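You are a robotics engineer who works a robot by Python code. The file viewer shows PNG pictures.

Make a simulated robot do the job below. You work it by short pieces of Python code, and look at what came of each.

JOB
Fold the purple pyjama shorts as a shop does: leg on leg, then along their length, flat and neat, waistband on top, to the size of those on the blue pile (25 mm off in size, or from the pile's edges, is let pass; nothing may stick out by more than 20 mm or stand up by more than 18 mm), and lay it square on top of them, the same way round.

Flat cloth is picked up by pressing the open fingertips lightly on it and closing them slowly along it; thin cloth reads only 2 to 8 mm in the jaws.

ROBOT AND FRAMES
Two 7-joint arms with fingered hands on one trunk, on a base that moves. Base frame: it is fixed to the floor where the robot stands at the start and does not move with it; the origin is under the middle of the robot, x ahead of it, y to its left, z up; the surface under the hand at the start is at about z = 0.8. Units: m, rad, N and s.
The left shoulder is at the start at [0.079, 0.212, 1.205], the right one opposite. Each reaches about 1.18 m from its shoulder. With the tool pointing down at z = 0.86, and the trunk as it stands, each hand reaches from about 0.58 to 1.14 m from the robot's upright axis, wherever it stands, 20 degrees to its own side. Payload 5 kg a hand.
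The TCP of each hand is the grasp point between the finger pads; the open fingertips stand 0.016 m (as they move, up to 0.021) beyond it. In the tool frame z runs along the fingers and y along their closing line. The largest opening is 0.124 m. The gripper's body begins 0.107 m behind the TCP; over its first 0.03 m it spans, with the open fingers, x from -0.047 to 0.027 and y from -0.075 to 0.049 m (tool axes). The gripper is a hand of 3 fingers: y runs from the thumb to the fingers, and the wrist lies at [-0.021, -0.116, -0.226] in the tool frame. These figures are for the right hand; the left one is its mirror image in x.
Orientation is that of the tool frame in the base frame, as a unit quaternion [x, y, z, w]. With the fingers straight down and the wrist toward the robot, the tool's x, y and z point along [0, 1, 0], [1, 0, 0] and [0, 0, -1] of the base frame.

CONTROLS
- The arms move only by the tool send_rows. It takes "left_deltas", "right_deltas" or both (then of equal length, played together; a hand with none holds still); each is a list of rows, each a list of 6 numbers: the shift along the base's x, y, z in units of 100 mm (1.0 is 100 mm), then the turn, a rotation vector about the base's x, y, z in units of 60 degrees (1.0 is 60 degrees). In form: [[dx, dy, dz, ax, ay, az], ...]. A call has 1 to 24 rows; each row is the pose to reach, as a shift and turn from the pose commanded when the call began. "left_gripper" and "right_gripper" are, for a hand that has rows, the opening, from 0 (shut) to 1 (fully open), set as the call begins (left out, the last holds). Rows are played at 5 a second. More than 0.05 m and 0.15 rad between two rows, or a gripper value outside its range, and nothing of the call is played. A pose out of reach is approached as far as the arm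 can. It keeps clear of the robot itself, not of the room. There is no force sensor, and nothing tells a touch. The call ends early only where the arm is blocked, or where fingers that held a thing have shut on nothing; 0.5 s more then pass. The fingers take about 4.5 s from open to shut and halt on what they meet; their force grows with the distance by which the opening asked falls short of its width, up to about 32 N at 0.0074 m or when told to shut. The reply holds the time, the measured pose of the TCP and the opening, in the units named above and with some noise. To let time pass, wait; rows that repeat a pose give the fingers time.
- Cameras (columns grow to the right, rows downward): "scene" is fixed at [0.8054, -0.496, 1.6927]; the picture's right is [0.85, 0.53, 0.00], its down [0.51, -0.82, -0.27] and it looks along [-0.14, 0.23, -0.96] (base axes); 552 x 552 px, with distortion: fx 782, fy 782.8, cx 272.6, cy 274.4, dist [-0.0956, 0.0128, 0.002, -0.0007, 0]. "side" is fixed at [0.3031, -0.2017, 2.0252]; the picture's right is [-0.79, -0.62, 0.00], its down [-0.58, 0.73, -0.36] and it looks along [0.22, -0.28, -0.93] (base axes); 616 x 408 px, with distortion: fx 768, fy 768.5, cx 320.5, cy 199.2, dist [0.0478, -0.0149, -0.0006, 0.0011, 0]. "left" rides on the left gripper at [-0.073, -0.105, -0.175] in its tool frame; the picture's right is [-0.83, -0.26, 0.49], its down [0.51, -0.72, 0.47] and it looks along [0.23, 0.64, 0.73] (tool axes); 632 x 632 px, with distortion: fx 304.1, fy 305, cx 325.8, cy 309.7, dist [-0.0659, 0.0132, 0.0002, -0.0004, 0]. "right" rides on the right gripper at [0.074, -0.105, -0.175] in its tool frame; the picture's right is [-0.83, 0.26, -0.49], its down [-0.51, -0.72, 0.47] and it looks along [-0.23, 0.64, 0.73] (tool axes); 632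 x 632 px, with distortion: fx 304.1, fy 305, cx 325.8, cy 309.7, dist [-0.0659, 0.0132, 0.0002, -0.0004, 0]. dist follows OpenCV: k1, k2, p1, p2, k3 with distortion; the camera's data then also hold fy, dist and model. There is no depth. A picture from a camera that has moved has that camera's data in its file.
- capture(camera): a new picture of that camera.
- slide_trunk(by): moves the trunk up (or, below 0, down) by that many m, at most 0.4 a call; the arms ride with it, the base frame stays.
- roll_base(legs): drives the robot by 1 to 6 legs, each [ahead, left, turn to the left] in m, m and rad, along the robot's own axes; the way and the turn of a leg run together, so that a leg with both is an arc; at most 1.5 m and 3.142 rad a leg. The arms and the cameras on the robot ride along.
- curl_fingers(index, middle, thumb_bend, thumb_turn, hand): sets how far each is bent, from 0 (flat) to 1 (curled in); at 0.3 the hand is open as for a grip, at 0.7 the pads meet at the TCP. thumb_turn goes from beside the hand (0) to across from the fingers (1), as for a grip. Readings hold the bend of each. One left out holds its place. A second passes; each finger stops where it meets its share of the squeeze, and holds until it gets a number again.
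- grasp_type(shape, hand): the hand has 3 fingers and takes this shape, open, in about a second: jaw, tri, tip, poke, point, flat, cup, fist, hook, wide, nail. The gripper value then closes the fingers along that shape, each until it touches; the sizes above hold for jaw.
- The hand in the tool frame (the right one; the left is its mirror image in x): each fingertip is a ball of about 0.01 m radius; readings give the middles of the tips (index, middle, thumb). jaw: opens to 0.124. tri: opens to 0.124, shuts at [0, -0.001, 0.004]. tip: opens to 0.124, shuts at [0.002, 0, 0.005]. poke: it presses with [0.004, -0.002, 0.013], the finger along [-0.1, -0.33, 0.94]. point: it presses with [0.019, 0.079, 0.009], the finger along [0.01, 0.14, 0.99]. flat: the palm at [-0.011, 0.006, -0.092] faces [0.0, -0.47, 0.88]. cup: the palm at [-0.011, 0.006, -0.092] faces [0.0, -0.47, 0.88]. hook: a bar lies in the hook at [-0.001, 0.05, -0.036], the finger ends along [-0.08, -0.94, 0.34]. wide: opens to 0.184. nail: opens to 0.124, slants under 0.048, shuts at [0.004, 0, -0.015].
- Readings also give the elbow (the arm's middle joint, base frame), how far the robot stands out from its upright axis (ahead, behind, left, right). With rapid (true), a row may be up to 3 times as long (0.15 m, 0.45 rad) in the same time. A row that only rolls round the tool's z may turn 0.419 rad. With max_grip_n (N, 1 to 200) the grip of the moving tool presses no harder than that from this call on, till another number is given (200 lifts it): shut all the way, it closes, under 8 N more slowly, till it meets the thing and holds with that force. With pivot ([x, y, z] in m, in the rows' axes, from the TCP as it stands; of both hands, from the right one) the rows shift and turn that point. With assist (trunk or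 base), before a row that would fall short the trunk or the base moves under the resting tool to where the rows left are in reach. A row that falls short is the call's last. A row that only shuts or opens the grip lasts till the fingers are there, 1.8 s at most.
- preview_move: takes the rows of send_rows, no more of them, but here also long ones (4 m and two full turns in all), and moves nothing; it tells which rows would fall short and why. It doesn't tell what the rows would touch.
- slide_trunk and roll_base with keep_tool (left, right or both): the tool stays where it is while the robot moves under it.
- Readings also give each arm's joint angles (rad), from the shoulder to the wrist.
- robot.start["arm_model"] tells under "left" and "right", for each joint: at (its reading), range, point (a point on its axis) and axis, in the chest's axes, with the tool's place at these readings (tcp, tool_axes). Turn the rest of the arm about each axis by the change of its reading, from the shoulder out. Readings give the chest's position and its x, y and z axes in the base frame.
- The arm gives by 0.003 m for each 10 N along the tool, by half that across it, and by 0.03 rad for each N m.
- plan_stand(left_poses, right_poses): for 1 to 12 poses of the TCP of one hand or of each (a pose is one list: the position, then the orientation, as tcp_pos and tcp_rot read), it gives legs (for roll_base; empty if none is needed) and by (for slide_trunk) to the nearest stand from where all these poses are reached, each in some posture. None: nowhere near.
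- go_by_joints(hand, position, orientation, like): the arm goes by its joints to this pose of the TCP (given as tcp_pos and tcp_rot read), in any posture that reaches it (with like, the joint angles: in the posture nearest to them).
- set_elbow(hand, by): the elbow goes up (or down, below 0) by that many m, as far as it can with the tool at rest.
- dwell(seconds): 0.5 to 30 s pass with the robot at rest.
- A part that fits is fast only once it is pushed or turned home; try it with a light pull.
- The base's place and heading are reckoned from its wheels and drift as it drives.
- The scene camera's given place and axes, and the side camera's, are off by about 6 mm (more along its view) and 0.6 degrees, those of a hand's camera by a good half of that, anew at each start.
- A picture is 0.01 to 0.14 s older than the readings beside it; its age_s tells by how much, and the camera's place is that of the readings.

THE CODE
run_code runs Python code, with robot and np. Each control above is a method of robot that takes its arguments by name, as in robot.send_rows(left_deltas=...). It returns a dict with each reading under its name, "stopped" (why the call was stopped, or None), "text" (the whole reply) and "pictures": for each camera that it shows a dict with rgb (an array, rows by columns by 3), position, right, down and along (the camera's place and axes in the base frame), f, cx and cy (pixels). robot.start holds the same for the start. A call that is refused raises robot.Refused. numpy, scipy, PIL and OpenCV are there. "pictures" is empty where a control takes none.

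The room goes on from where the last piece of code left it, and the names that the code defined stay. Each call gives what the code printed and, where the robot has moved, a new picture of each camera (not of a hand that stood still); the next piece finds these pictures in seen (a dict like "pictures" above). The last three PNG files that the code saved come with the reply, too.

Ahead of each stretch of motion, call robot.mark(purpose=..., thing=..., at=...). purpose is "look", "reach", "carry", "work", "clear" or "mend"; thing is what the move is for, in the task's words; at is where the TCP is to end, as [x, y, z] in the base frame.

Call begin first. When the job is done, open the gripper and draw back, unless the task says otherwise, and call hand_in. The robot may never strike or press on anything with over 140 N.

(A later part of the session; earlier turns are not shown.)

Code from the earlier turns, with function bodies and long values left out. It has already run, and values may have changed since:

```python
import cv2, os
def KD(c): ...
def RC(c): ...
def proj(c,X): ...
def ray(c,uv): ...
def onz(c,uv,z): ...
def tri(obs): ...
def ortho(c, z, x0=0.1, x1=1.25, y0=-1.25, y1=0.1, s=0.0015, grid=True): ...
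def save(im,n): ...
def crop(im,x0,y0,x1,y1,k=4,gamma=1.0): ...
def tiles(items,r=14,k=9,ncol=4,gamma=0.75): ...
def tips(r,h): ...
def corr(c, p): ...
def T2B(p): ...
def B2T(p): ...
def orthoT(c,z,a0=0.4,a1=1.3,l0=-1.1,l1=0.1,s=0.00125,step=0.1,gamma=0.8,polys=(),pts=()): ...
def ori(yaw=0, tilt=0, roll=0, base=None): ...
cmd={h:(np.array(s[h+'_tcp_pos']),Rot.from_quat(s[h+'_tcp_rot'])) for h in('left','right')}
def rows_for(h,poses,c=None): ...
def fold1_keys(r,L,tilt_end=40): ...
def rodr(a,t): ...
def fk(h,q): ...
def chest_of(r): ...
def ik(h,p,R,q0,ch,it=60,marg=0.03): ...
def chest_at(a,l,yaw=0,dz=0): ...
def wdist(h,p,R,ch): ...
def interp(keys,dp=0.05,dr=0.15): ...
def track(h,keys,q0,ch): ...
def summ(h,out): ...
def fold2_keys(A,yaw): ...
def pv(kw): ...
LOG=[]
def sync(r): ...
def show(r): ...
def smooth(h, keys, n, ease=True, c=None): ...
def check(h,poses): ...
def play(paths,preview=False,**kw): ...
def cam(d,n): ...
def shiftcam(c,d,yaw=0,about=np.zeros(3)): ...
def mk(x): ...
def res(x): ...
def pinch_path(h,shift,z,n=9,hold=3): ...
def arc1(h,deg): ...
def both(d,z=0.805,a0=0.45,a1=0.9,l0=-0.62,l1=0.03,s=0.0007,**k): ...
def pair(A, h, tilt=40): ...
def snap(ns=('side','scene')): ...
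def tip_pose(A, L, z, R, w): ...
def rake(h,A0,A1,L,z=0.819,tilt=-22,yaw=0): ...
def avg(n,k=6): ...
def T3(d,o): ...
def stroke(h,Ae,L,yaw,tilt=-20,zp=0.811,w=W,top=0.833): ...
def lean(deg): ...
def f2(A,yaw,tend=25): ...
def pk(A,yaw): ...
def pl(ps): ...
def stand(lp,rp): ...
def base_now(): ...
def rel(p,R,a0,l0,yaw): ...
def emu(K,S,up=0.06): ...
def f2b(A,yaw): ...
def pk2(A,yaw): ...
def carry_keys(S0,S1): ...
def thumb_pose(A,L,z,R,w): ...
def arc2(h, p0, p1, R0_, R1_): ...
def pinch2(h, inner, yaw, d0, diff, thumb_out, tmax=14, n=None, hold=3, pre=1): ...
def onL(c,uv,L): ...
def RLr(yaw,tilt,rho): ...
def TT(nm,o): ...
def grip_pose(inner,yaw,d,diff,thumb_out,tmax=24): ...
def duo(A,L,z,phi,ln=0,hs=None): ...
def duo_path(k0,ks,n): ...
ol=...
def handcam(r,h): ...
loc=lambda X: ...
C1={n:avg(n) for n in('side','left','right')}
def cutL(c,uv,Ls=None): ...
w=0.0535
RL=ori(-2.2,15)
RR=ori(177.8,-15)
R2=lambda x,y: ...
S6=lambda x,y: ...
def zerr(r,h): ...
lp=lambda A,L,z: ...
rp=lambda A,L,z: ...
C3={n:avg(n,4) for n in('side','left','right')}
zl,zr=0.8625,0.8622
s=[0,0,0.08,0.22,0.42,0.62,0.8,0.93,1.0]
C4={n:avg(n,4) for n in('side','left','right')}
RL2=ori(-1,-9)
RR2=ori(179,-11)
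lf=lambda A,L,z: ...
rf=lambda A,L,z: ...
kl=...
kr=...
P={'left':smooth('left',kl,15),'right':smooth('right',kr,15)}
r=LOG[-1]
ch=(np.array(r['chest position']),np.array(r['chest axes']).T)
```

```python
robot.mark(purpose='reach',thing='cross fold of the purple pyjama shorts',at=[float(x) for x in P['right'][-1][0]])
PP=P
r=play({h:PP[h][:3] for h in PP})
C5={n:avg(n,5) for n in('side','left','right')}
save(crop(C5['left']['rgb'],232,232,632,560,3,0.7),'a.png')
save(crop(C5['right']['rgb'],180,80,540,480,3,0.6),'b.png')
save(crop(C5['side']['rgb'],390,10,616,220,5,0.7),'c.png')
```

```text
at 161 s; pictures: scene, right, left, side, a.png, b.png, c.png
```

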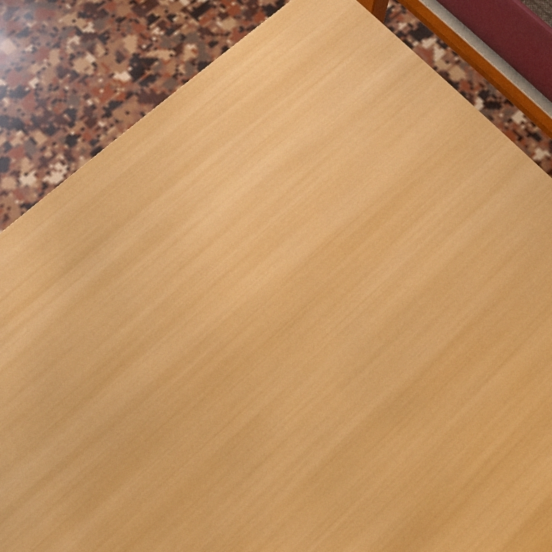

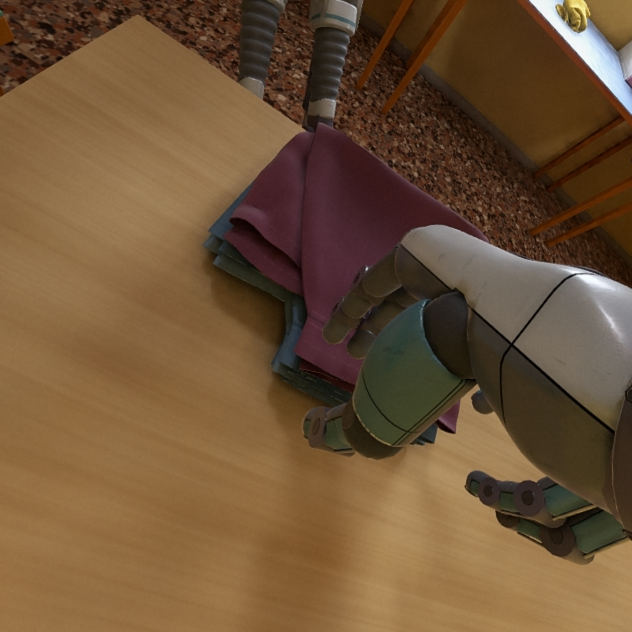

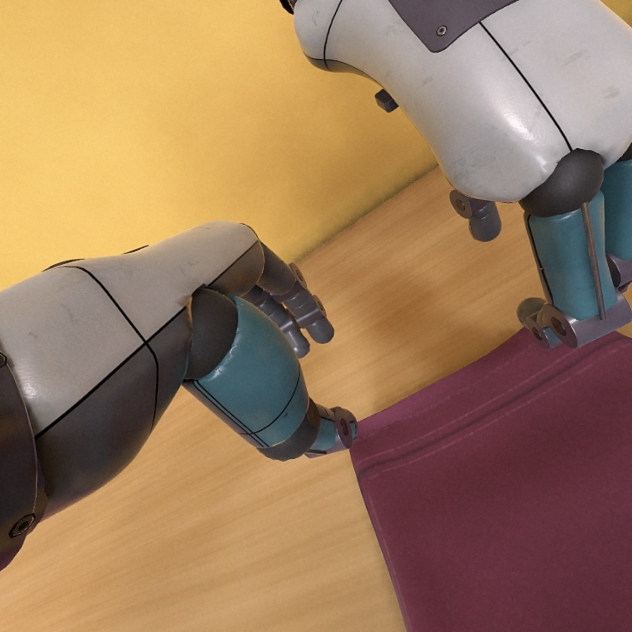

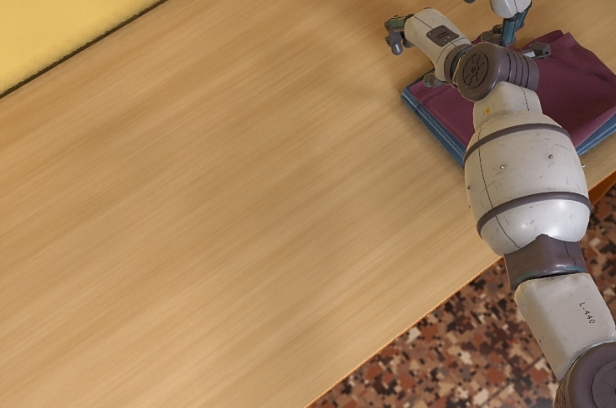

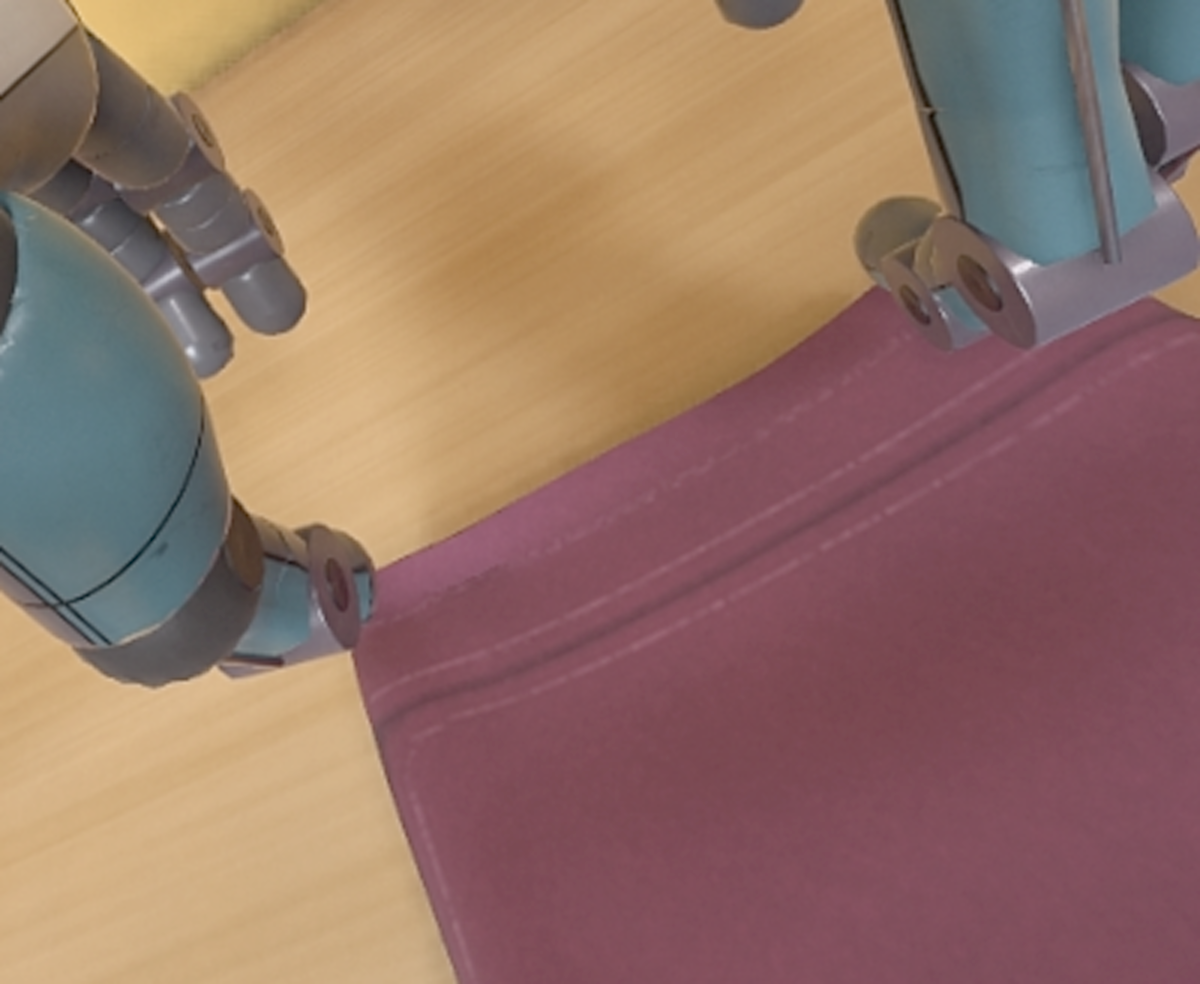

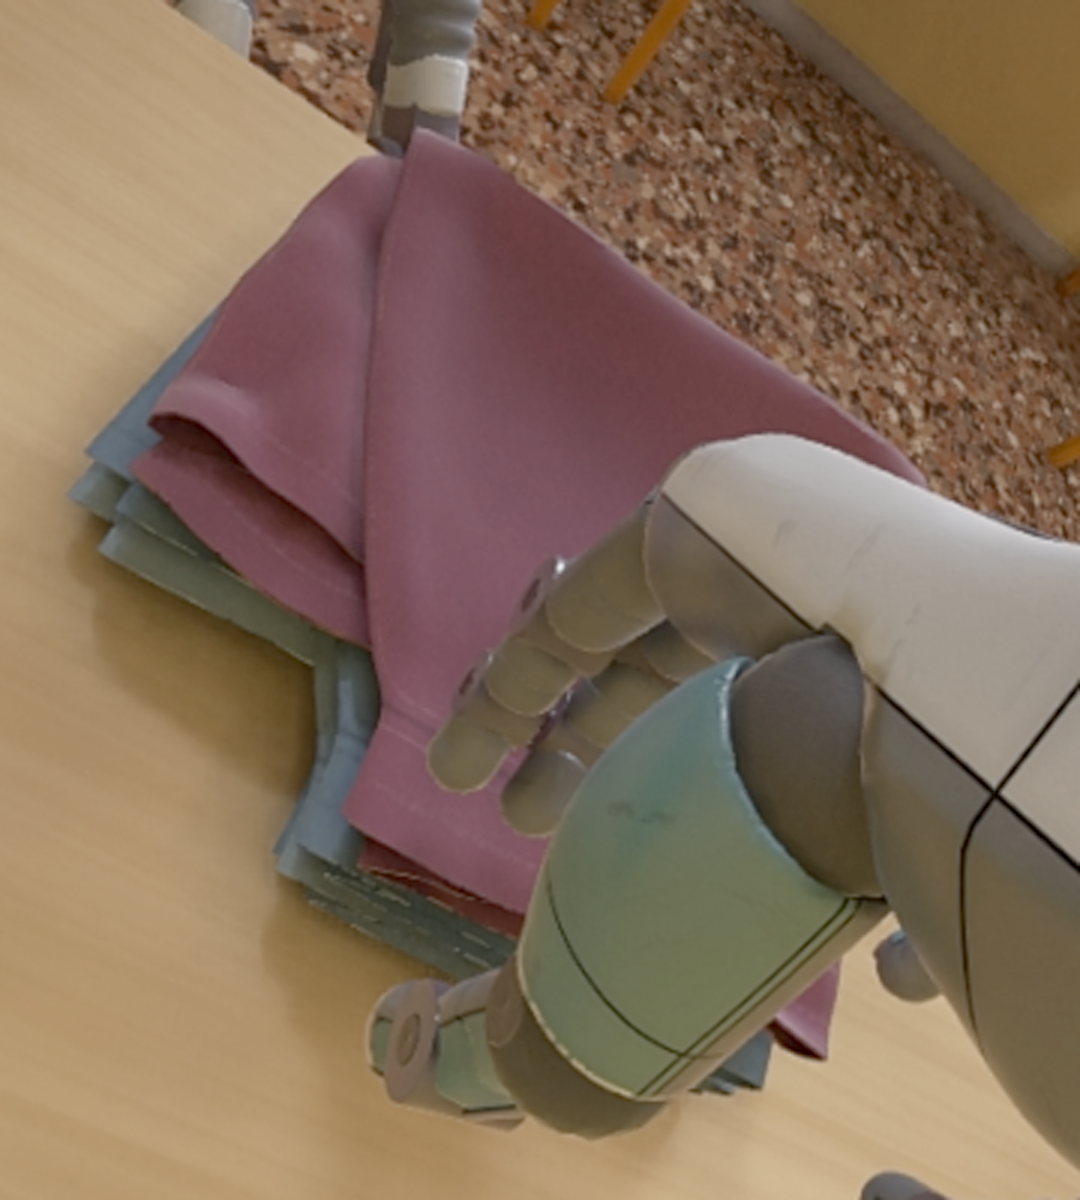

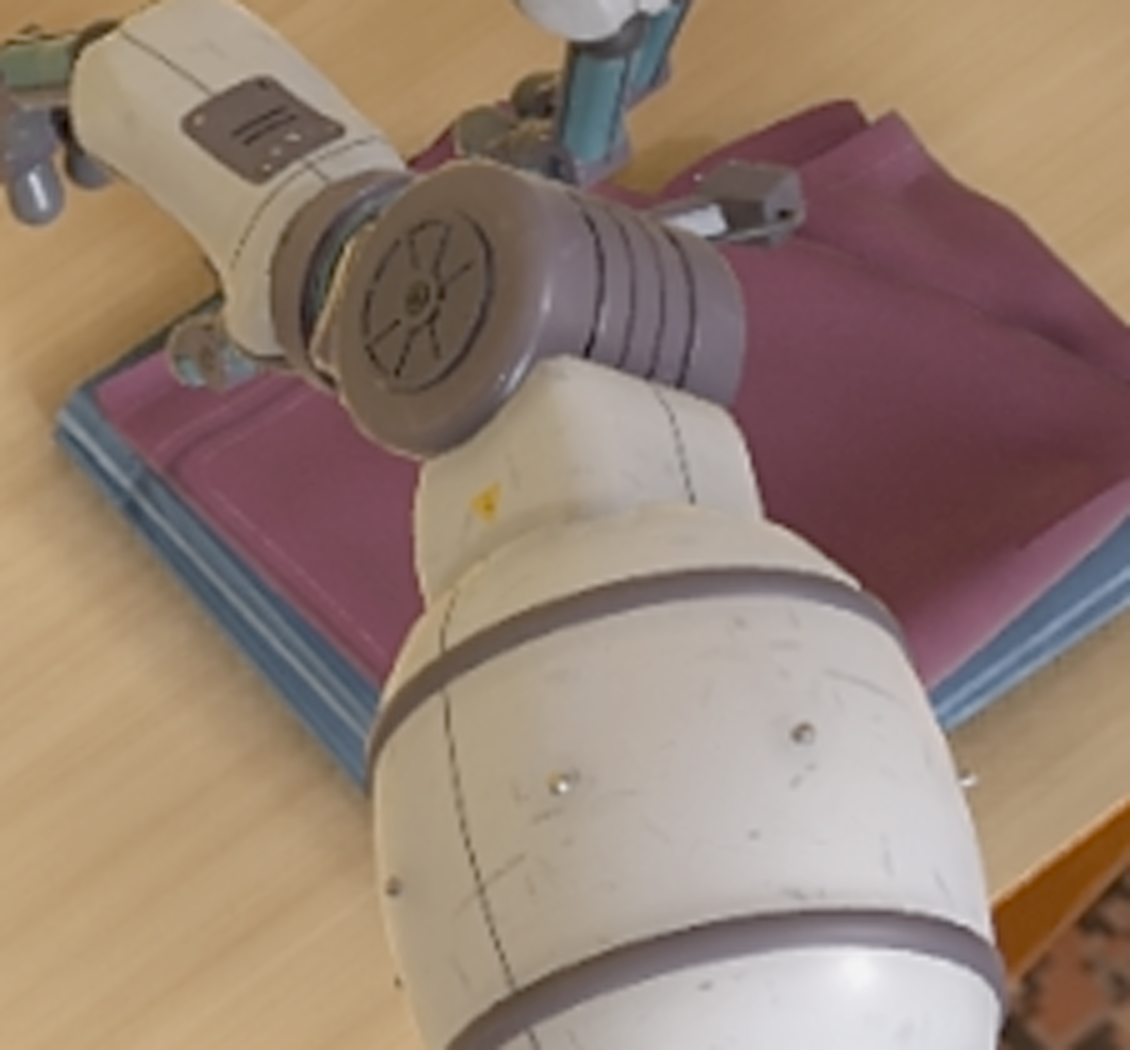

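```python
R5=lambda x,y:(180+x/3-0.33,80+y/3-0.33); S5=lambda x,y:(390+x/5-0.4,10+y/5-0.4)
TT('waist left corner',[(C5,'right',R5(827,1058)),(C5,'side',S5(97,385))])
save(np.hstack([orthoT(cam(C1,'right'),0.863,0.6,0.76,-0.98,-0.82,0.0003,0.02,0.6),orthoT(cam(C4,'right'),0.863,0.6,0.76,-0.98,-0.82,0.0003,0.02,0.6),orthoT(cam(C1,'side'),0.863,0.6,0.76,-0.98,-0.82,0.0003,0.02,0.6)]),'a.png')
# hem edge of the upper leg: rays in C4 right against the edge curve in C1 right
c1=cam(C1,'right'); c4=cam(C4,'right'); 
e1=np.array([(80+x/3-.33,300+y/3-.33) for x,y in[(112,824),(170,840),(240,862),(300,893),(370,916),(468,922)]])
from scipy.interpolate import interp1d
tt=np.linspace(0,5,200); E1=interp1d(np.arange(6),e1,axis=0)(tt)
for x,y in[(236,385),(250,373),(280,375),(315,400),(350,440),(400,478),(468,542)]:
    uv=(160+x/3-.33,60+y/3-.33); best=None
    for z in np.arange(0.84,0.89,0.0005):
        X=onz(c4,uv,z); d=np.linalg.norm(E1-proj(c1,X),axis=1).min()
        if best is None or d<best[0]: best=(d,X)
    print(np.round(B2T(best[1]),4),round(best[0],2))
```

```text
waist left corner [ 0.779  -0.6453  0.8601] [(0.1, 0.4), (0.2, 0.1)]
[ 0.6969 -0.9412  0.8575] 4.61
[ 0.6944 -0.9391  0.862 ] 0.66
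[ 0.6928 -0.9317  0.866 ] 0.31
[ 0.6933 -0.9206  0.8655] 0.55
[ 0.6959 -0.9074  0.862 ] 0.23
[ 0.698  -0.8904  0.862 ] 0.59
[ 0.699  -0.8642  0.8545] 0.33
at 161 s; pictures: a.png
```

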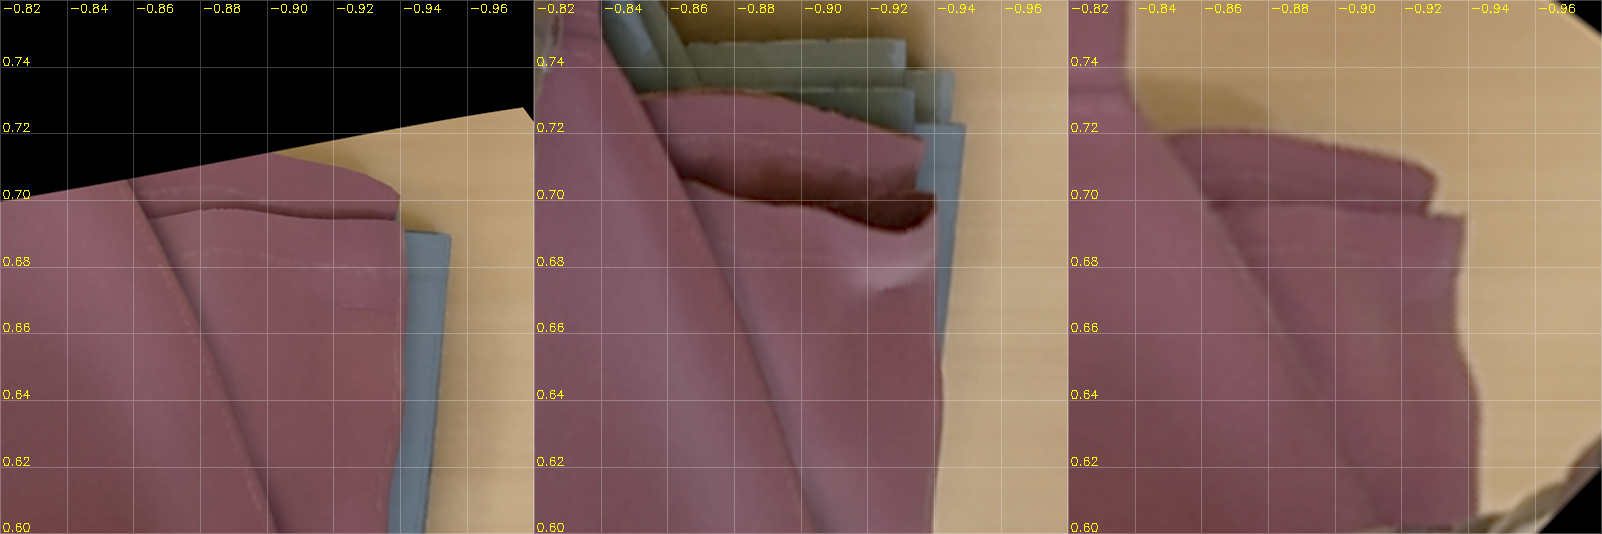

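```python
kr=[(T2B([0.765,-0.87,0.917]),ori(178.4,-13)),rf(0.689,-0.924,0.888),rf(0.687,-0.926,0.860)]
kl=[(T2B([0.70,-0.69,0.932]),ori(-2,7)),(T2B([0.60,-0.725,0.937]),ori(-1.3,-2)),lf(0.545,-0.755,0.925)]
Pr=smooth('right',kr,11); Pl=smooth('left',kl,21)
c2=dict(cmd); c2['right']=Pr[-1]
Pr2=smooth('right',[rf(0.686,-0.926,0.885),rf(0.65,-0.92,0.915),rf(0.575,-0.902,0.926),rf(0.545,-0.895,0.925)],10,c=c2)
P={'left':Pl,'right':Pr+Pr2}
play(P,True)
r=LOG[-1]; ch=(np.array(r['chest position']),np.array(r['chest axes']).T)
for h in('left','right'):
    o=track(h,P[h],r[h+'_joint angles'],ch)
    for q,e,pts in o[::5]+[o[-1]]: print(h,np.round(q,2),round(e,4),'elbow',np.round(B2T(pts[3]),3),'wrist',np.round(B2T(pts[5]),3))
for a,b in zip(P['left'],P['right']): print(np.round(B2T(a[0]),3),np.round(B2T(b[0]),3))
```

```text
{'left': array([0.016, 0.023]), 'right': array([0.026, 0.01 ])} every row is in reach
left [ 1.97  0.58 -1.61  1.7   0.89 -0.78  0.79] 0.0 elbow [ 0.229 -0.433  1.156] wrist [ 0.62  -0.637  1.114]
left [ 2.01  0.65 -1.61  1.88  0.93 -0.91  0.84] 0.0002 elbow [ 0.199 -0.417  1.172] wrist [ 0.568 -0.66   1.138]
left [ 2.04  0.71 -1.62  2.04  1.   -1.04  0.9 ] 0.0 elbow [ 0.176 -0.406  1.187] wrist [ 0.518 -0.687  1.159]
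left [ 2.07  0.75 -1.64  2.19  1.06 -1.16  0.96] 0.0002 elbow [ 0.157 -0.399  1.197] wrist [ 0.468 -0.713  1.171]
left [ 2.09  0.78 -1.64  2.29  1.11 -1.24  1.01] 0.0 elbow [ 0.144 -0.395  1.203] wrist [ 0.431 -0.732  1.177]
left [ 2.09  0.78 -1.64  2.29  1.11 -1.24  1.01] 0.0 elbow [ 0.144 -0.395  1.203] wrist [ 0.431 -0.732  1.177]
right [ 2.04  0.66 -1.59  1.42  1.92 -1.6  -1.78] 0.0 elbow [ 0.708 -1.221  1.185] wrist [ 0.849 -0.801  1.161]
right [ 2.02  0.84 -1.58  1.67  1.95 -1.59 -1.73] 0.0 elbow [ 0.698 -1.306  1.183] wrist [ 0.811 -0.879  1.158]
right [ 1.97  0.9  -1.6   1.74  1.93 -1.53 -1.74] 0.0 elbow [ 0.691 -1.335  1.167] wrist [ 0.793 -0.907  1.115]
right [ 2.04  0.91 -1.57  1.89  1.98 -1.55 -1.59] 0.0 elbow [ 0.691 -1.337  1.189] wrist [ 0.737 -0.896  1.175]
right [ 2.04  0.86 -1.57  2.05  1.97 -1.47 -1.4 ] 0.0001 elbow [ 0.697 -1.316  1.19 ] wrist [ 0.651 -0.876  1.18 ]
right [ 2.04  0.86 -1.57  2.05  1.97 -1.47 -1.4 ] 0.0001 elbow [ 0.697 -1.316  1.19 ] wrist [ 0.651 -0.876  1.18 ]
[ 0.781 -0.665  0.918] [ 0.792 -0.821  0.914]
[ 0.771 -0.668  0.921] [ 0.787 -0.832  0.915]
[ 0.756 -0.672  0.924] [ 0.778 -0.848  0.917]
[ 0.742 -0.677  0.926] [ 0.769 -0.864  0.917]
[ 0.727 -0.681  0.929] [ 0.758 -0.88   0.916]
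[ 0.712 -0.686  0.931] [ 0.745 -0.898  0.914]
[ 0.698 -0.691  0.932] [ 0.733 -0.915  0.908]
[ 0.683 -0.696  0.933] [ 0.725 -0.924  0.901]
[ 0.668 -0.701  0.934] [ 0.723 -0.926  0.891]
[ 0.653 -0.706  0.935] [ 0.722 -0.927  0.878]
[ 0.639 -0.711  0.936] [ 0.722 -0.927  0.872]
[ 0.624 -0.717  0.937] [ 0.722 -0.927  0.881]
[ 0.609 -0.722  0.937] [ 0.721 -0.927  0.896]
[ 0.594 -0.727  0.937] [ 0.709 -0.925  0.914]
[ 0.579 -0.732  0.937] [ 0.687 -0.921  0.926]
[ 0.565 -0.737  0.937] [ 0.666 -0.916  0.932]
[ 0.55  -0.742  0.937] [ 0.643 -0.911  0.936]
[ 0.535 -0.746  0.937] [ 0.62  -0.905  0.938]
[ 0.522 -0.75   0.936] [ 0.6   -0.9    0.938]
[ 0.514 -0.753  0.936] [ 0.587 -0.897  0.937]
[ 0.509 -0.754  0.936] [ 0.58  -0.896  0.937]
at 161 s; pictures: scene, side
```

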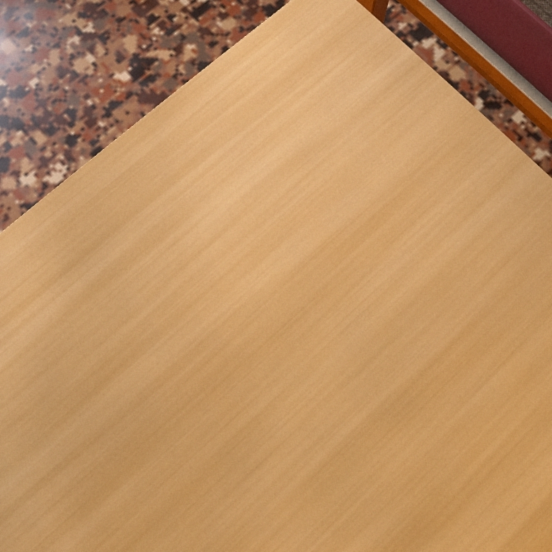

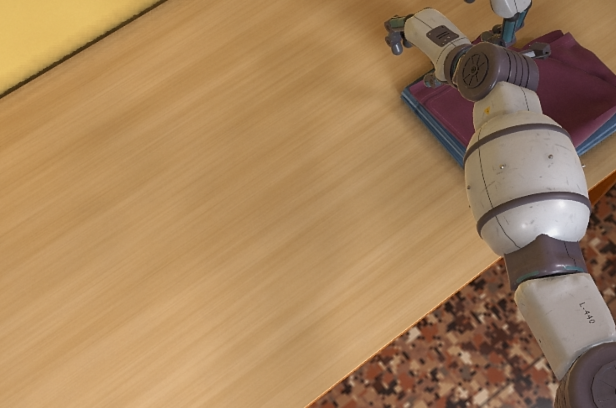

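```python
robot.mark(purpose='work',thing='hem of the purple pyjama shorts',at=[float(x) for x in Pr[-1][0]])
r=play({'left':Pl[:11],'right':Pr}); print(zerr(r,'right'),np.round(B2T(tips(r,'right')),4))
robot.mark(purpose='reach',thing='cross fold of the purple pyjama shorts',at=[float(x) for x in Pr2[-1][0]])
r=play({'left':Pl[11:],'right':Pr2}); show(r)
for h in('left','right'): print(h,np.round(B2T(tips(r,h)),4))
C6={n:avg(n,5) for n in('side','left','right')}
save(crop(C6['left']['rgb'],132,100,632,520,2.6,0.7),'a.png')
save(crop(C6['right']['rgb'],80,280,560,632,3,0.6),'b.png')
save(crop(C6['side']['rgb'],390,10,616,220,5,0.7),'c.png')
for n in('left','right'): print(n,np.round(B2T(np.array(C6[n]['position'])),3))
```

```text
1.5414717035984182 [[ 0.6882 -0.9345  0.8622]
 [ 0.6881 -0.9105  0.8618]
 [ 0.7585 -0.9274  0.8774]]
t 166.9 stopped None base [-0.2369, -1.0494, 0.296] chest [-0.1777, -1.0304, 1.216]
left T [ 0.5088 -0.7549  0.936 ] err mm [-0.5 -0.5  0.3] rot err [-0.05 -0.08 -0.  ] w 0.0524 bend [0.53, 0.53, 0.53, 1.0]
    tips [[-0.0078, 0.0348, 0.0051], [0.0159, 0.0354, 0.0049], [0.0005, -0.0376, 0.0037]] q [2.079, 0.78, -1.637, 2.292, 1.108, -1.239, 1.012]
right T [ 0.5813 -0.8964  0.9368] err mm [ 1.  -0.8 -0.2] rot err [ 0.04 -0.07 -0.12] w 0.0521 bend [0.53, 0.53, 0.52, 1.0]
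    tips [[0.0084, 0.0349, 0.0047], [-0.0156, 0.0356, 0.005], [-0.0001, -0.0368, 0.0032]] q [2.037, 0.866, -1.567, 2.051, 1.97, -1.468, -1.396]
left [[ 0.5423 -0.7633  0.9256]
 [ 0.5433 -0.7396  0.9257]
 [ 0.4711 -0.7537  0.9382]]
right [[ 0.5478 -0.9041  0.9255]
 [ 0.5477 -0.8801  0.9251]
 [ 0.6181 -0.897   0.9407]]
left [ 0.431 -0.826  1.124]
right [ 0.651 -0.972  1.128]
at 167 s; pictures: scene, right, left, side, a.png, b.png, c.png
```

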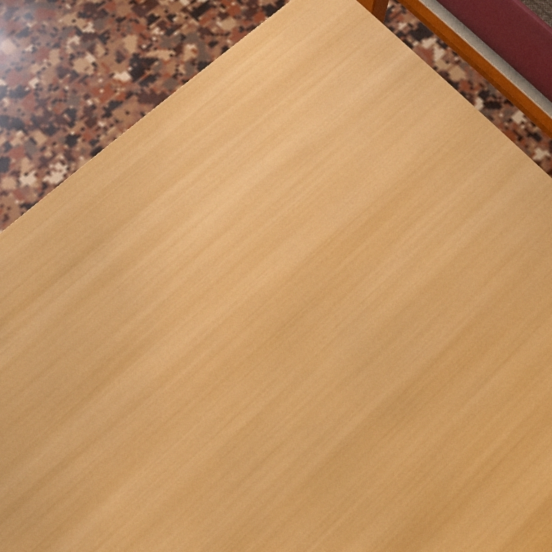

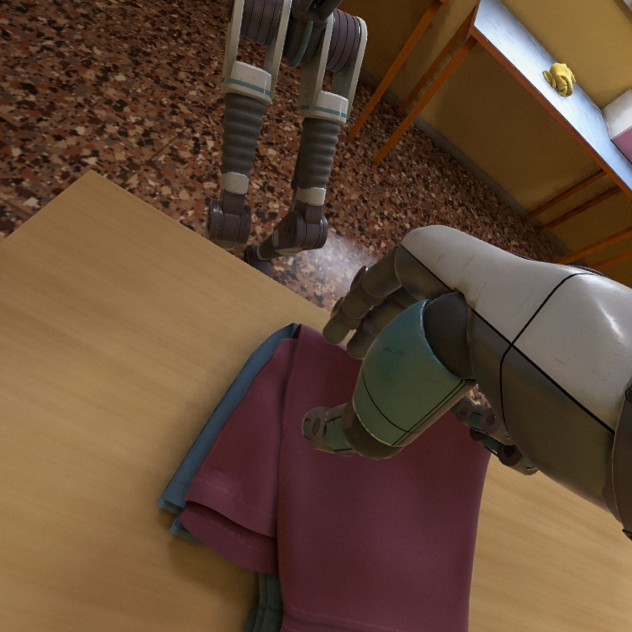

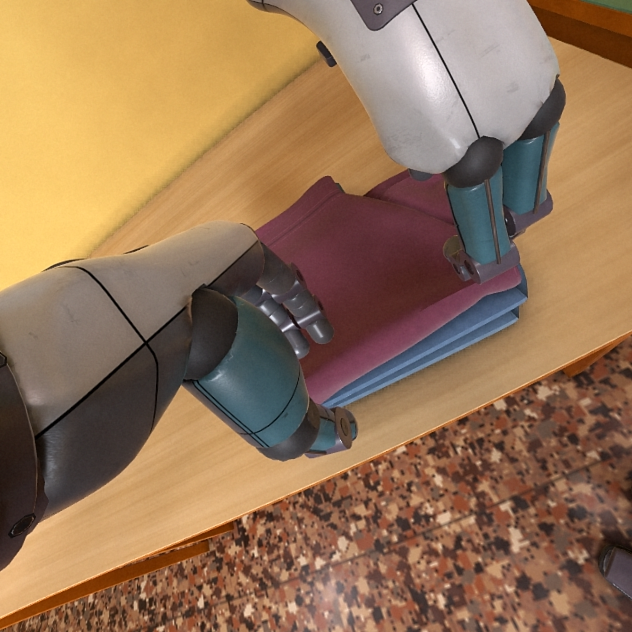

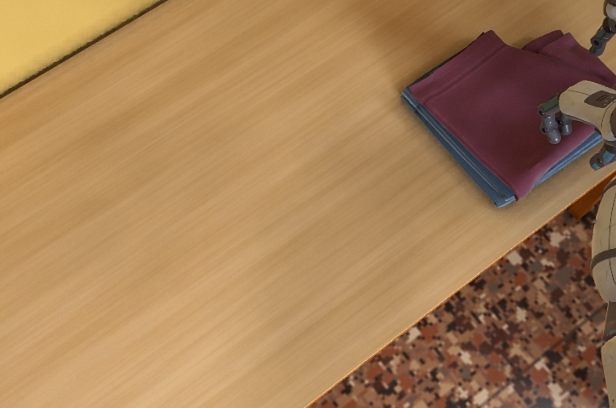

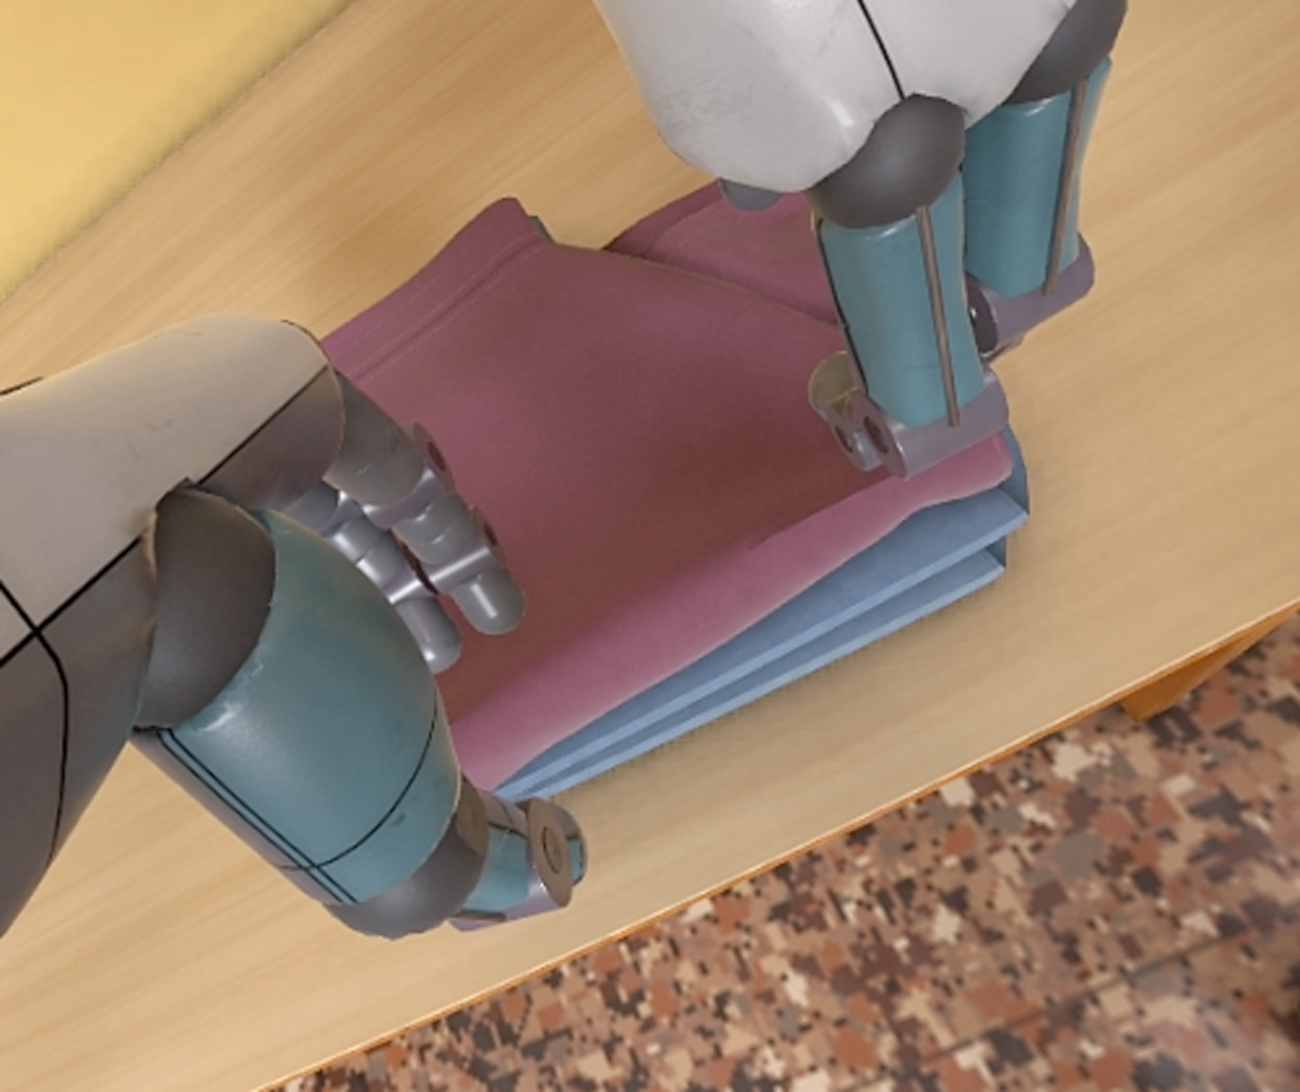

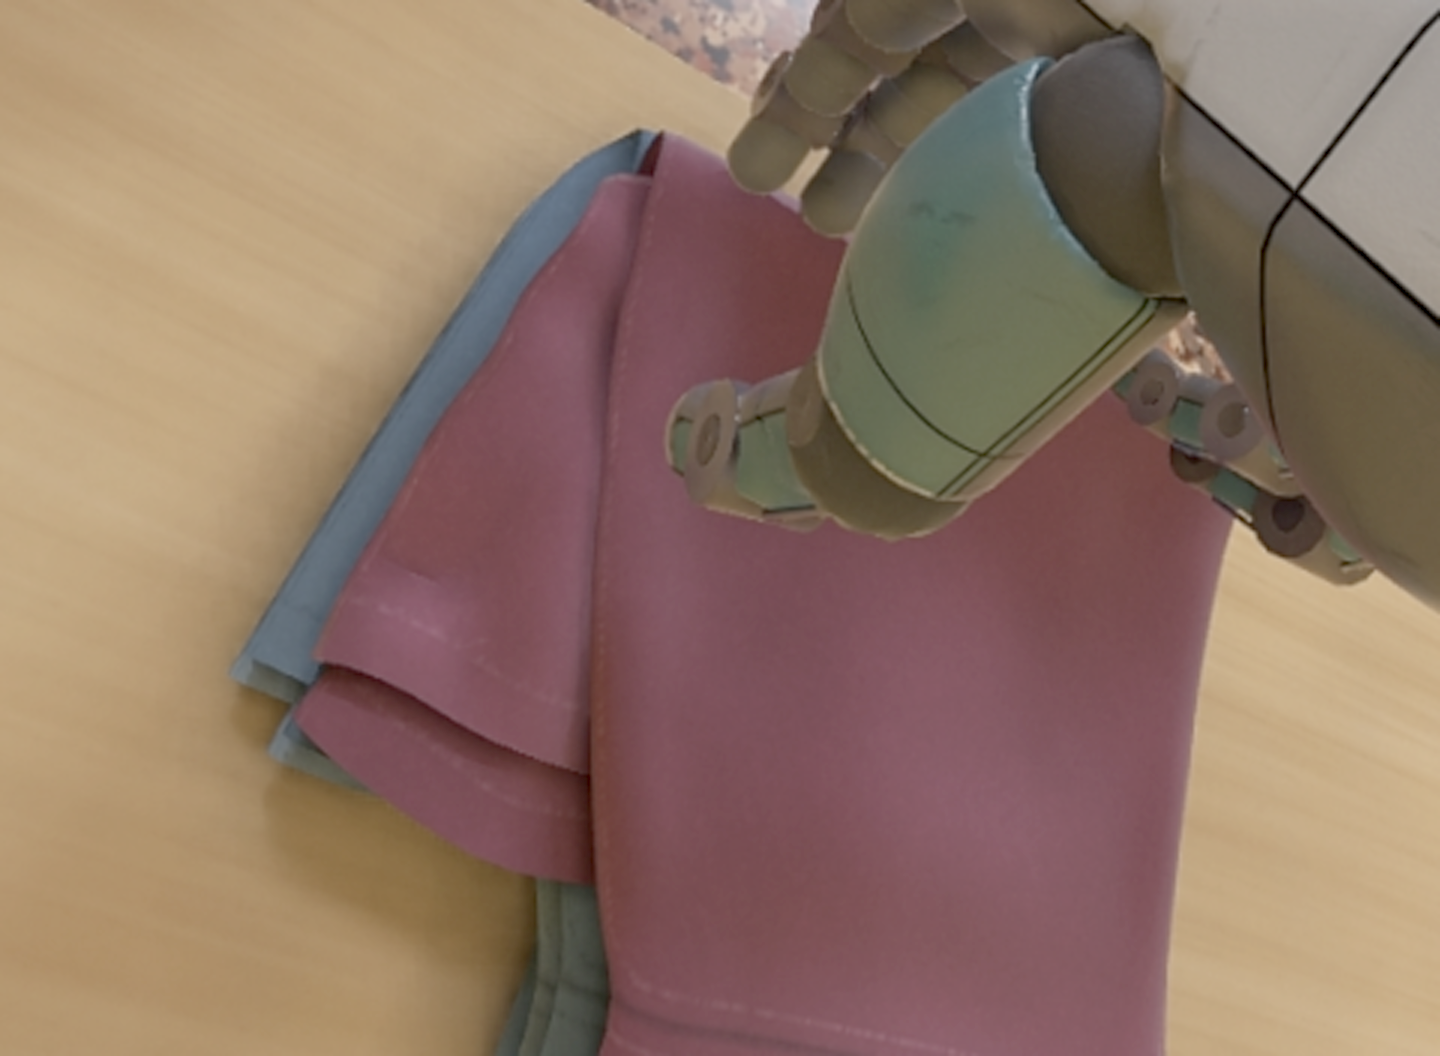

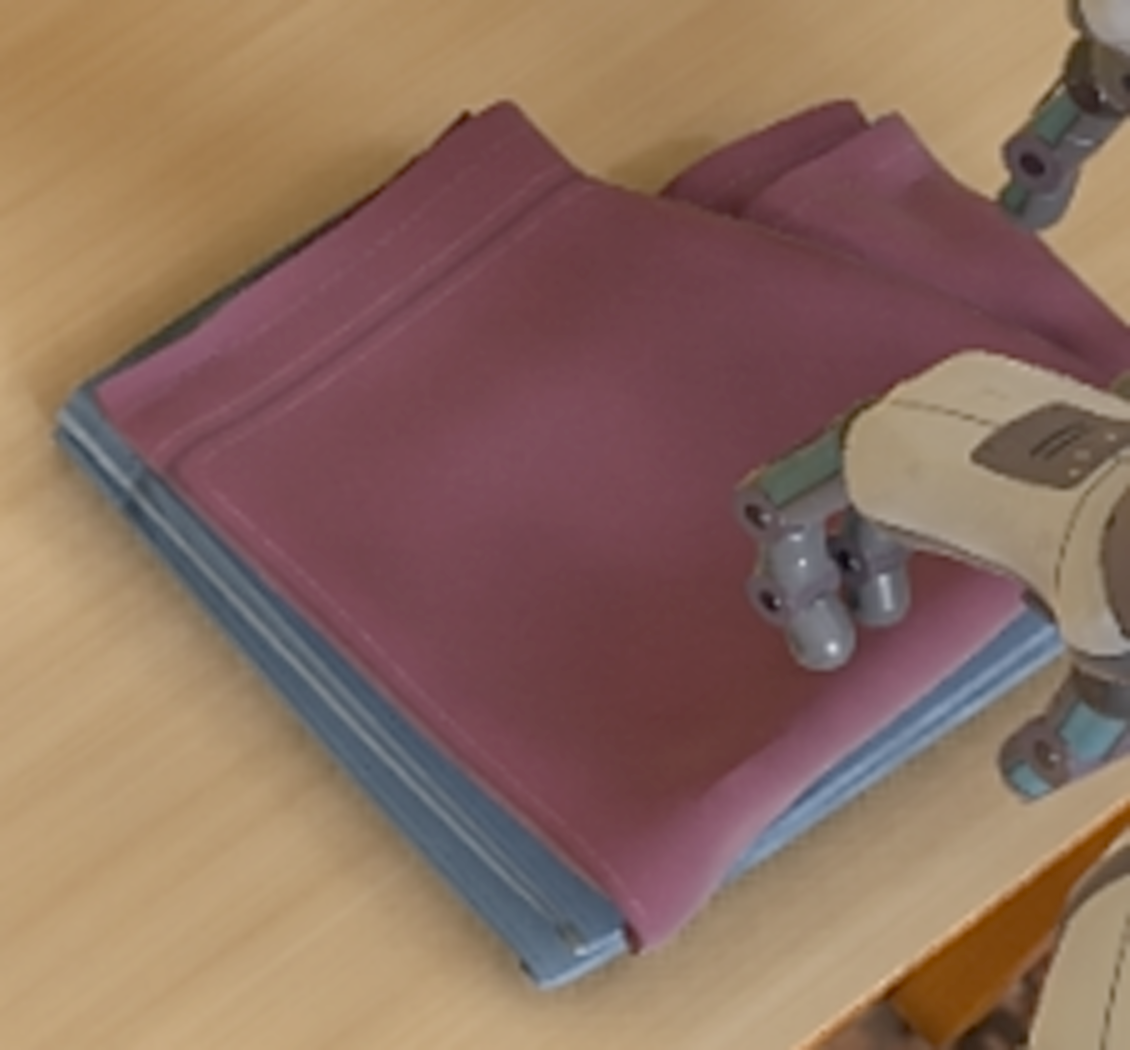

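```python
def purple(im):
    f=cv2.GaussianBlur(im.astype(np.float32),(0,0),0.6); R,G,B=f[...,0],f[...,1],f[...,2]
    return (R>G*1.25)&(B>G*0.97)
def carve(views,L,a0=0.48,a1=0.62,z0=0.83,z1=0.92,s=0.0005):
    A,Z=np.meshgrid(np.arange(a0,a1,s),np.arange(z1,z0,-s)); X=T2B(np.stack([A,np.full_like(A,L),Z],-1)); out=[]
    for c in views:
        uv=proj(c,X).astype(np.float32); im=cv2.remap(c['rgb'],uv[...,0],uv[...,1],cv2.INTER_LINEAR); im=(255*(im/255.)**0.65).astype(np.uint8)
        for a in np.arange(0.5,a1,0.02): cv2.line(im,(int((a-a0)/s),0),(int((a-a0)/s),im.shape[0]),(255,255,255),1); cv2.putText(im,f'{a:.2f}'[1:],(int((a-a0)/s)+1,10),0,0.35,(255,255,0),1)
        for z in np.arange(0.84,z1,0.02): cv2.line(im,(0,int((z1-z)/s)),(im.shape[1],int((z1-z)/s)),(255,255,255),1); cv2.putText(im,f'{z:.2f}'[1:],(1,int((z1-z)/s)-2),0,0.35,(255,255,0),1)
        cv2.putText(im,f'L{L}',(200,170),0,0.45,(0,255,0),1)
        out.append(np.pad(im,((1,1),(1,1),(0,0))))
    return np.hstack(out)
V=[cam(C6,'left'),cam(C6,'side'),cam(C5,'right'),cam(C4,'right'),cam(C6,'right')]
save(np.vstack([carve(V,L) for L in(-0.67,-0.71,-0.76,-0.81,-0.86,-0.90)]),'a.png')
```

```text
at 167 s; pictures: a.png
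```

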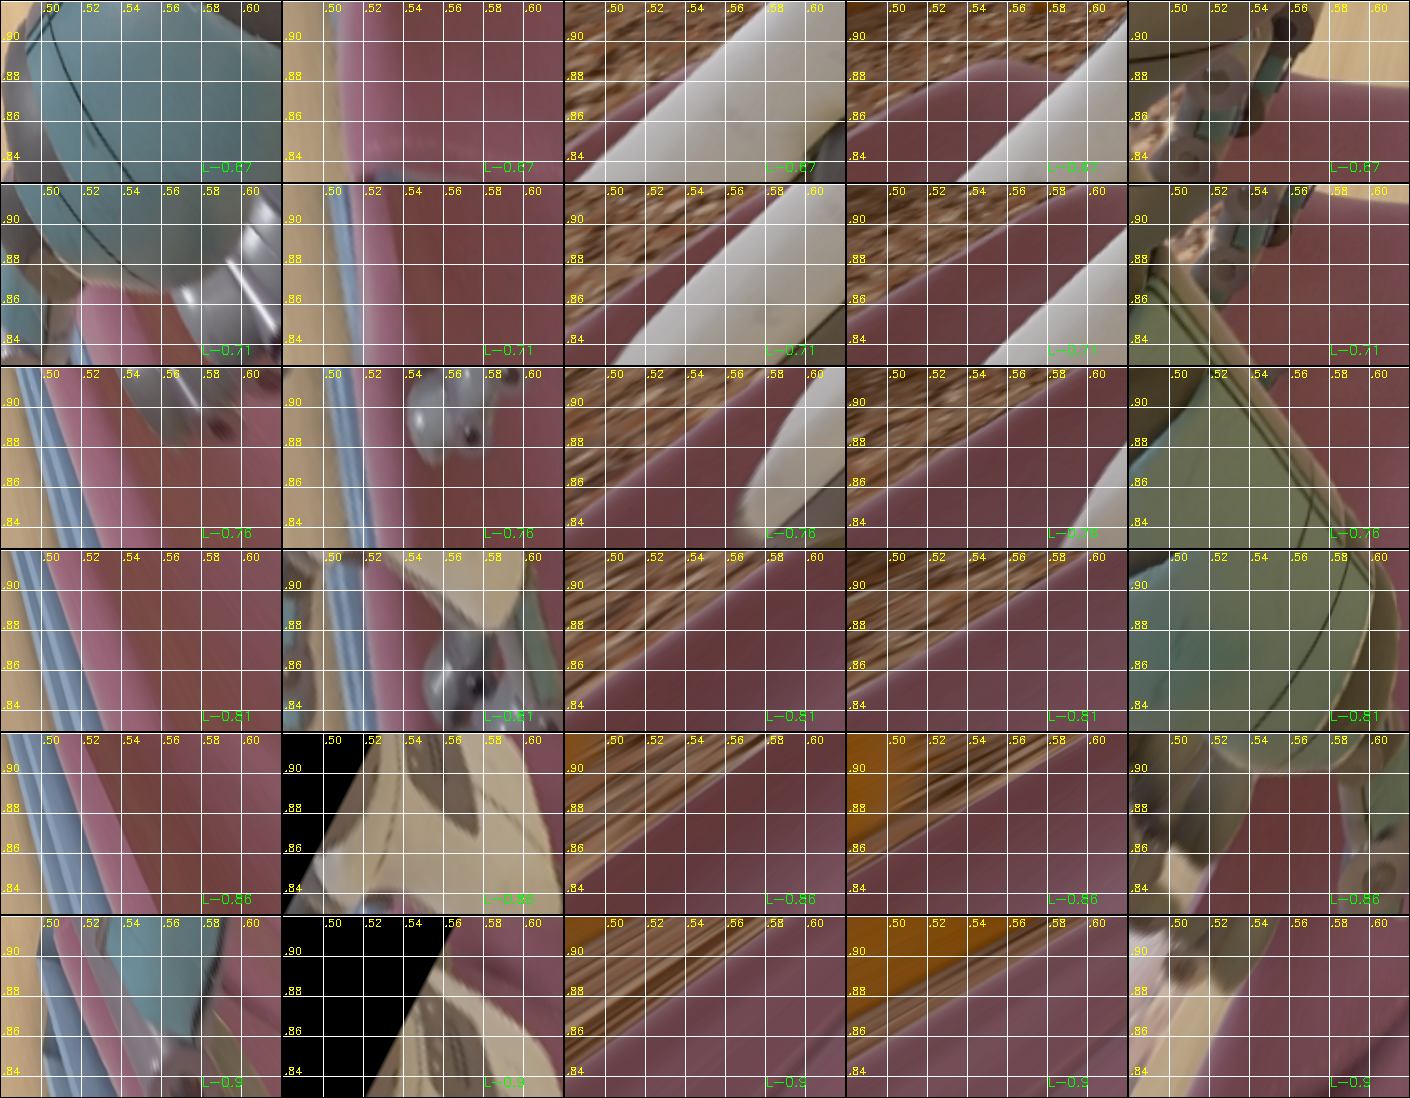

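```python
P={'left':smooth('left',[lf(0.534,-0.764,0.903),lf(0.532,-0.765,0.864)],7),'right':smooth('right',[rf(0.535,-0.897,0.903),rf(0.533,-0.897,0.864)],7)}
robot.mark(purpose='work',thing='cross fold of the purple pyjama shorts',at=[float(x) for x in P['right'][-1][0]])
r=play(P); show(r)
for h in('left','right'): print(h,np.round(B2T(tips(r,h)),4))
C7={n:avg(n,4) for n in('side','left','right')}
save(crop(C7['left']['rgb'],200,100,632,480,3,0.7),'a.png')
save(crop(C7['right']['rgb'],80,280,560,632,2.6,0.6),'b.png')
save(crop(C7['side']['rgb'],390,10,616,220,5,0.7),'c.png')
```

```text
t 168.7 stopped None base [-0.2369, -1.0494, 0.296] chest [-0.1785, -1.0304, 1.2157]
left T [ 0.4968 -0.7649  0.8772] err mm [ 0.6 -0.5  2.5] rot err [-0.1  -0.33  0.  ] w 0.0517 bend [0.54, 0.54, 0.53, 1.0]
    tips [[-0.0079, 0.0341, 0.005], [0.0146, 0.0345, 0.0042], [0.0005, -0.0376, 0.0037]] q [1.993, 0.775, -1.7, 2.309, 0.958, -1.206, 1.066]
right T [ 0.5677 -0.8984  0.878 ] err mm [-0.6 -0.8  2. ] rot err [ 0.11  0.03 -0.18] w 0.0521 bend [0.53, 0.54, 0.52, 1.0]
    tips [[0.0084, 0.0349, 0.0047], [-0.015, 0.0344, 0.0044], [-0.0001, -0.0368, 0.0032]] q [1.969, 0.86, -1.621, 2.065, 1.885, -1.393, -1.405]
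left [[ 0.5297 -0.7734  0.8671]
 [ 0.5306 -0.7509  0.8678]
 [ 0.4591 -0.7637  0.8792]]
right [[ 0.5342 -0.9061  0.8667]
 [ 0.5351 -0.8827  0.8672]
 [ 0.6044 -0.8991  0.8819]]
at 169 s; pictures: scene, right, left, side, a.png, b.png, c.png
```

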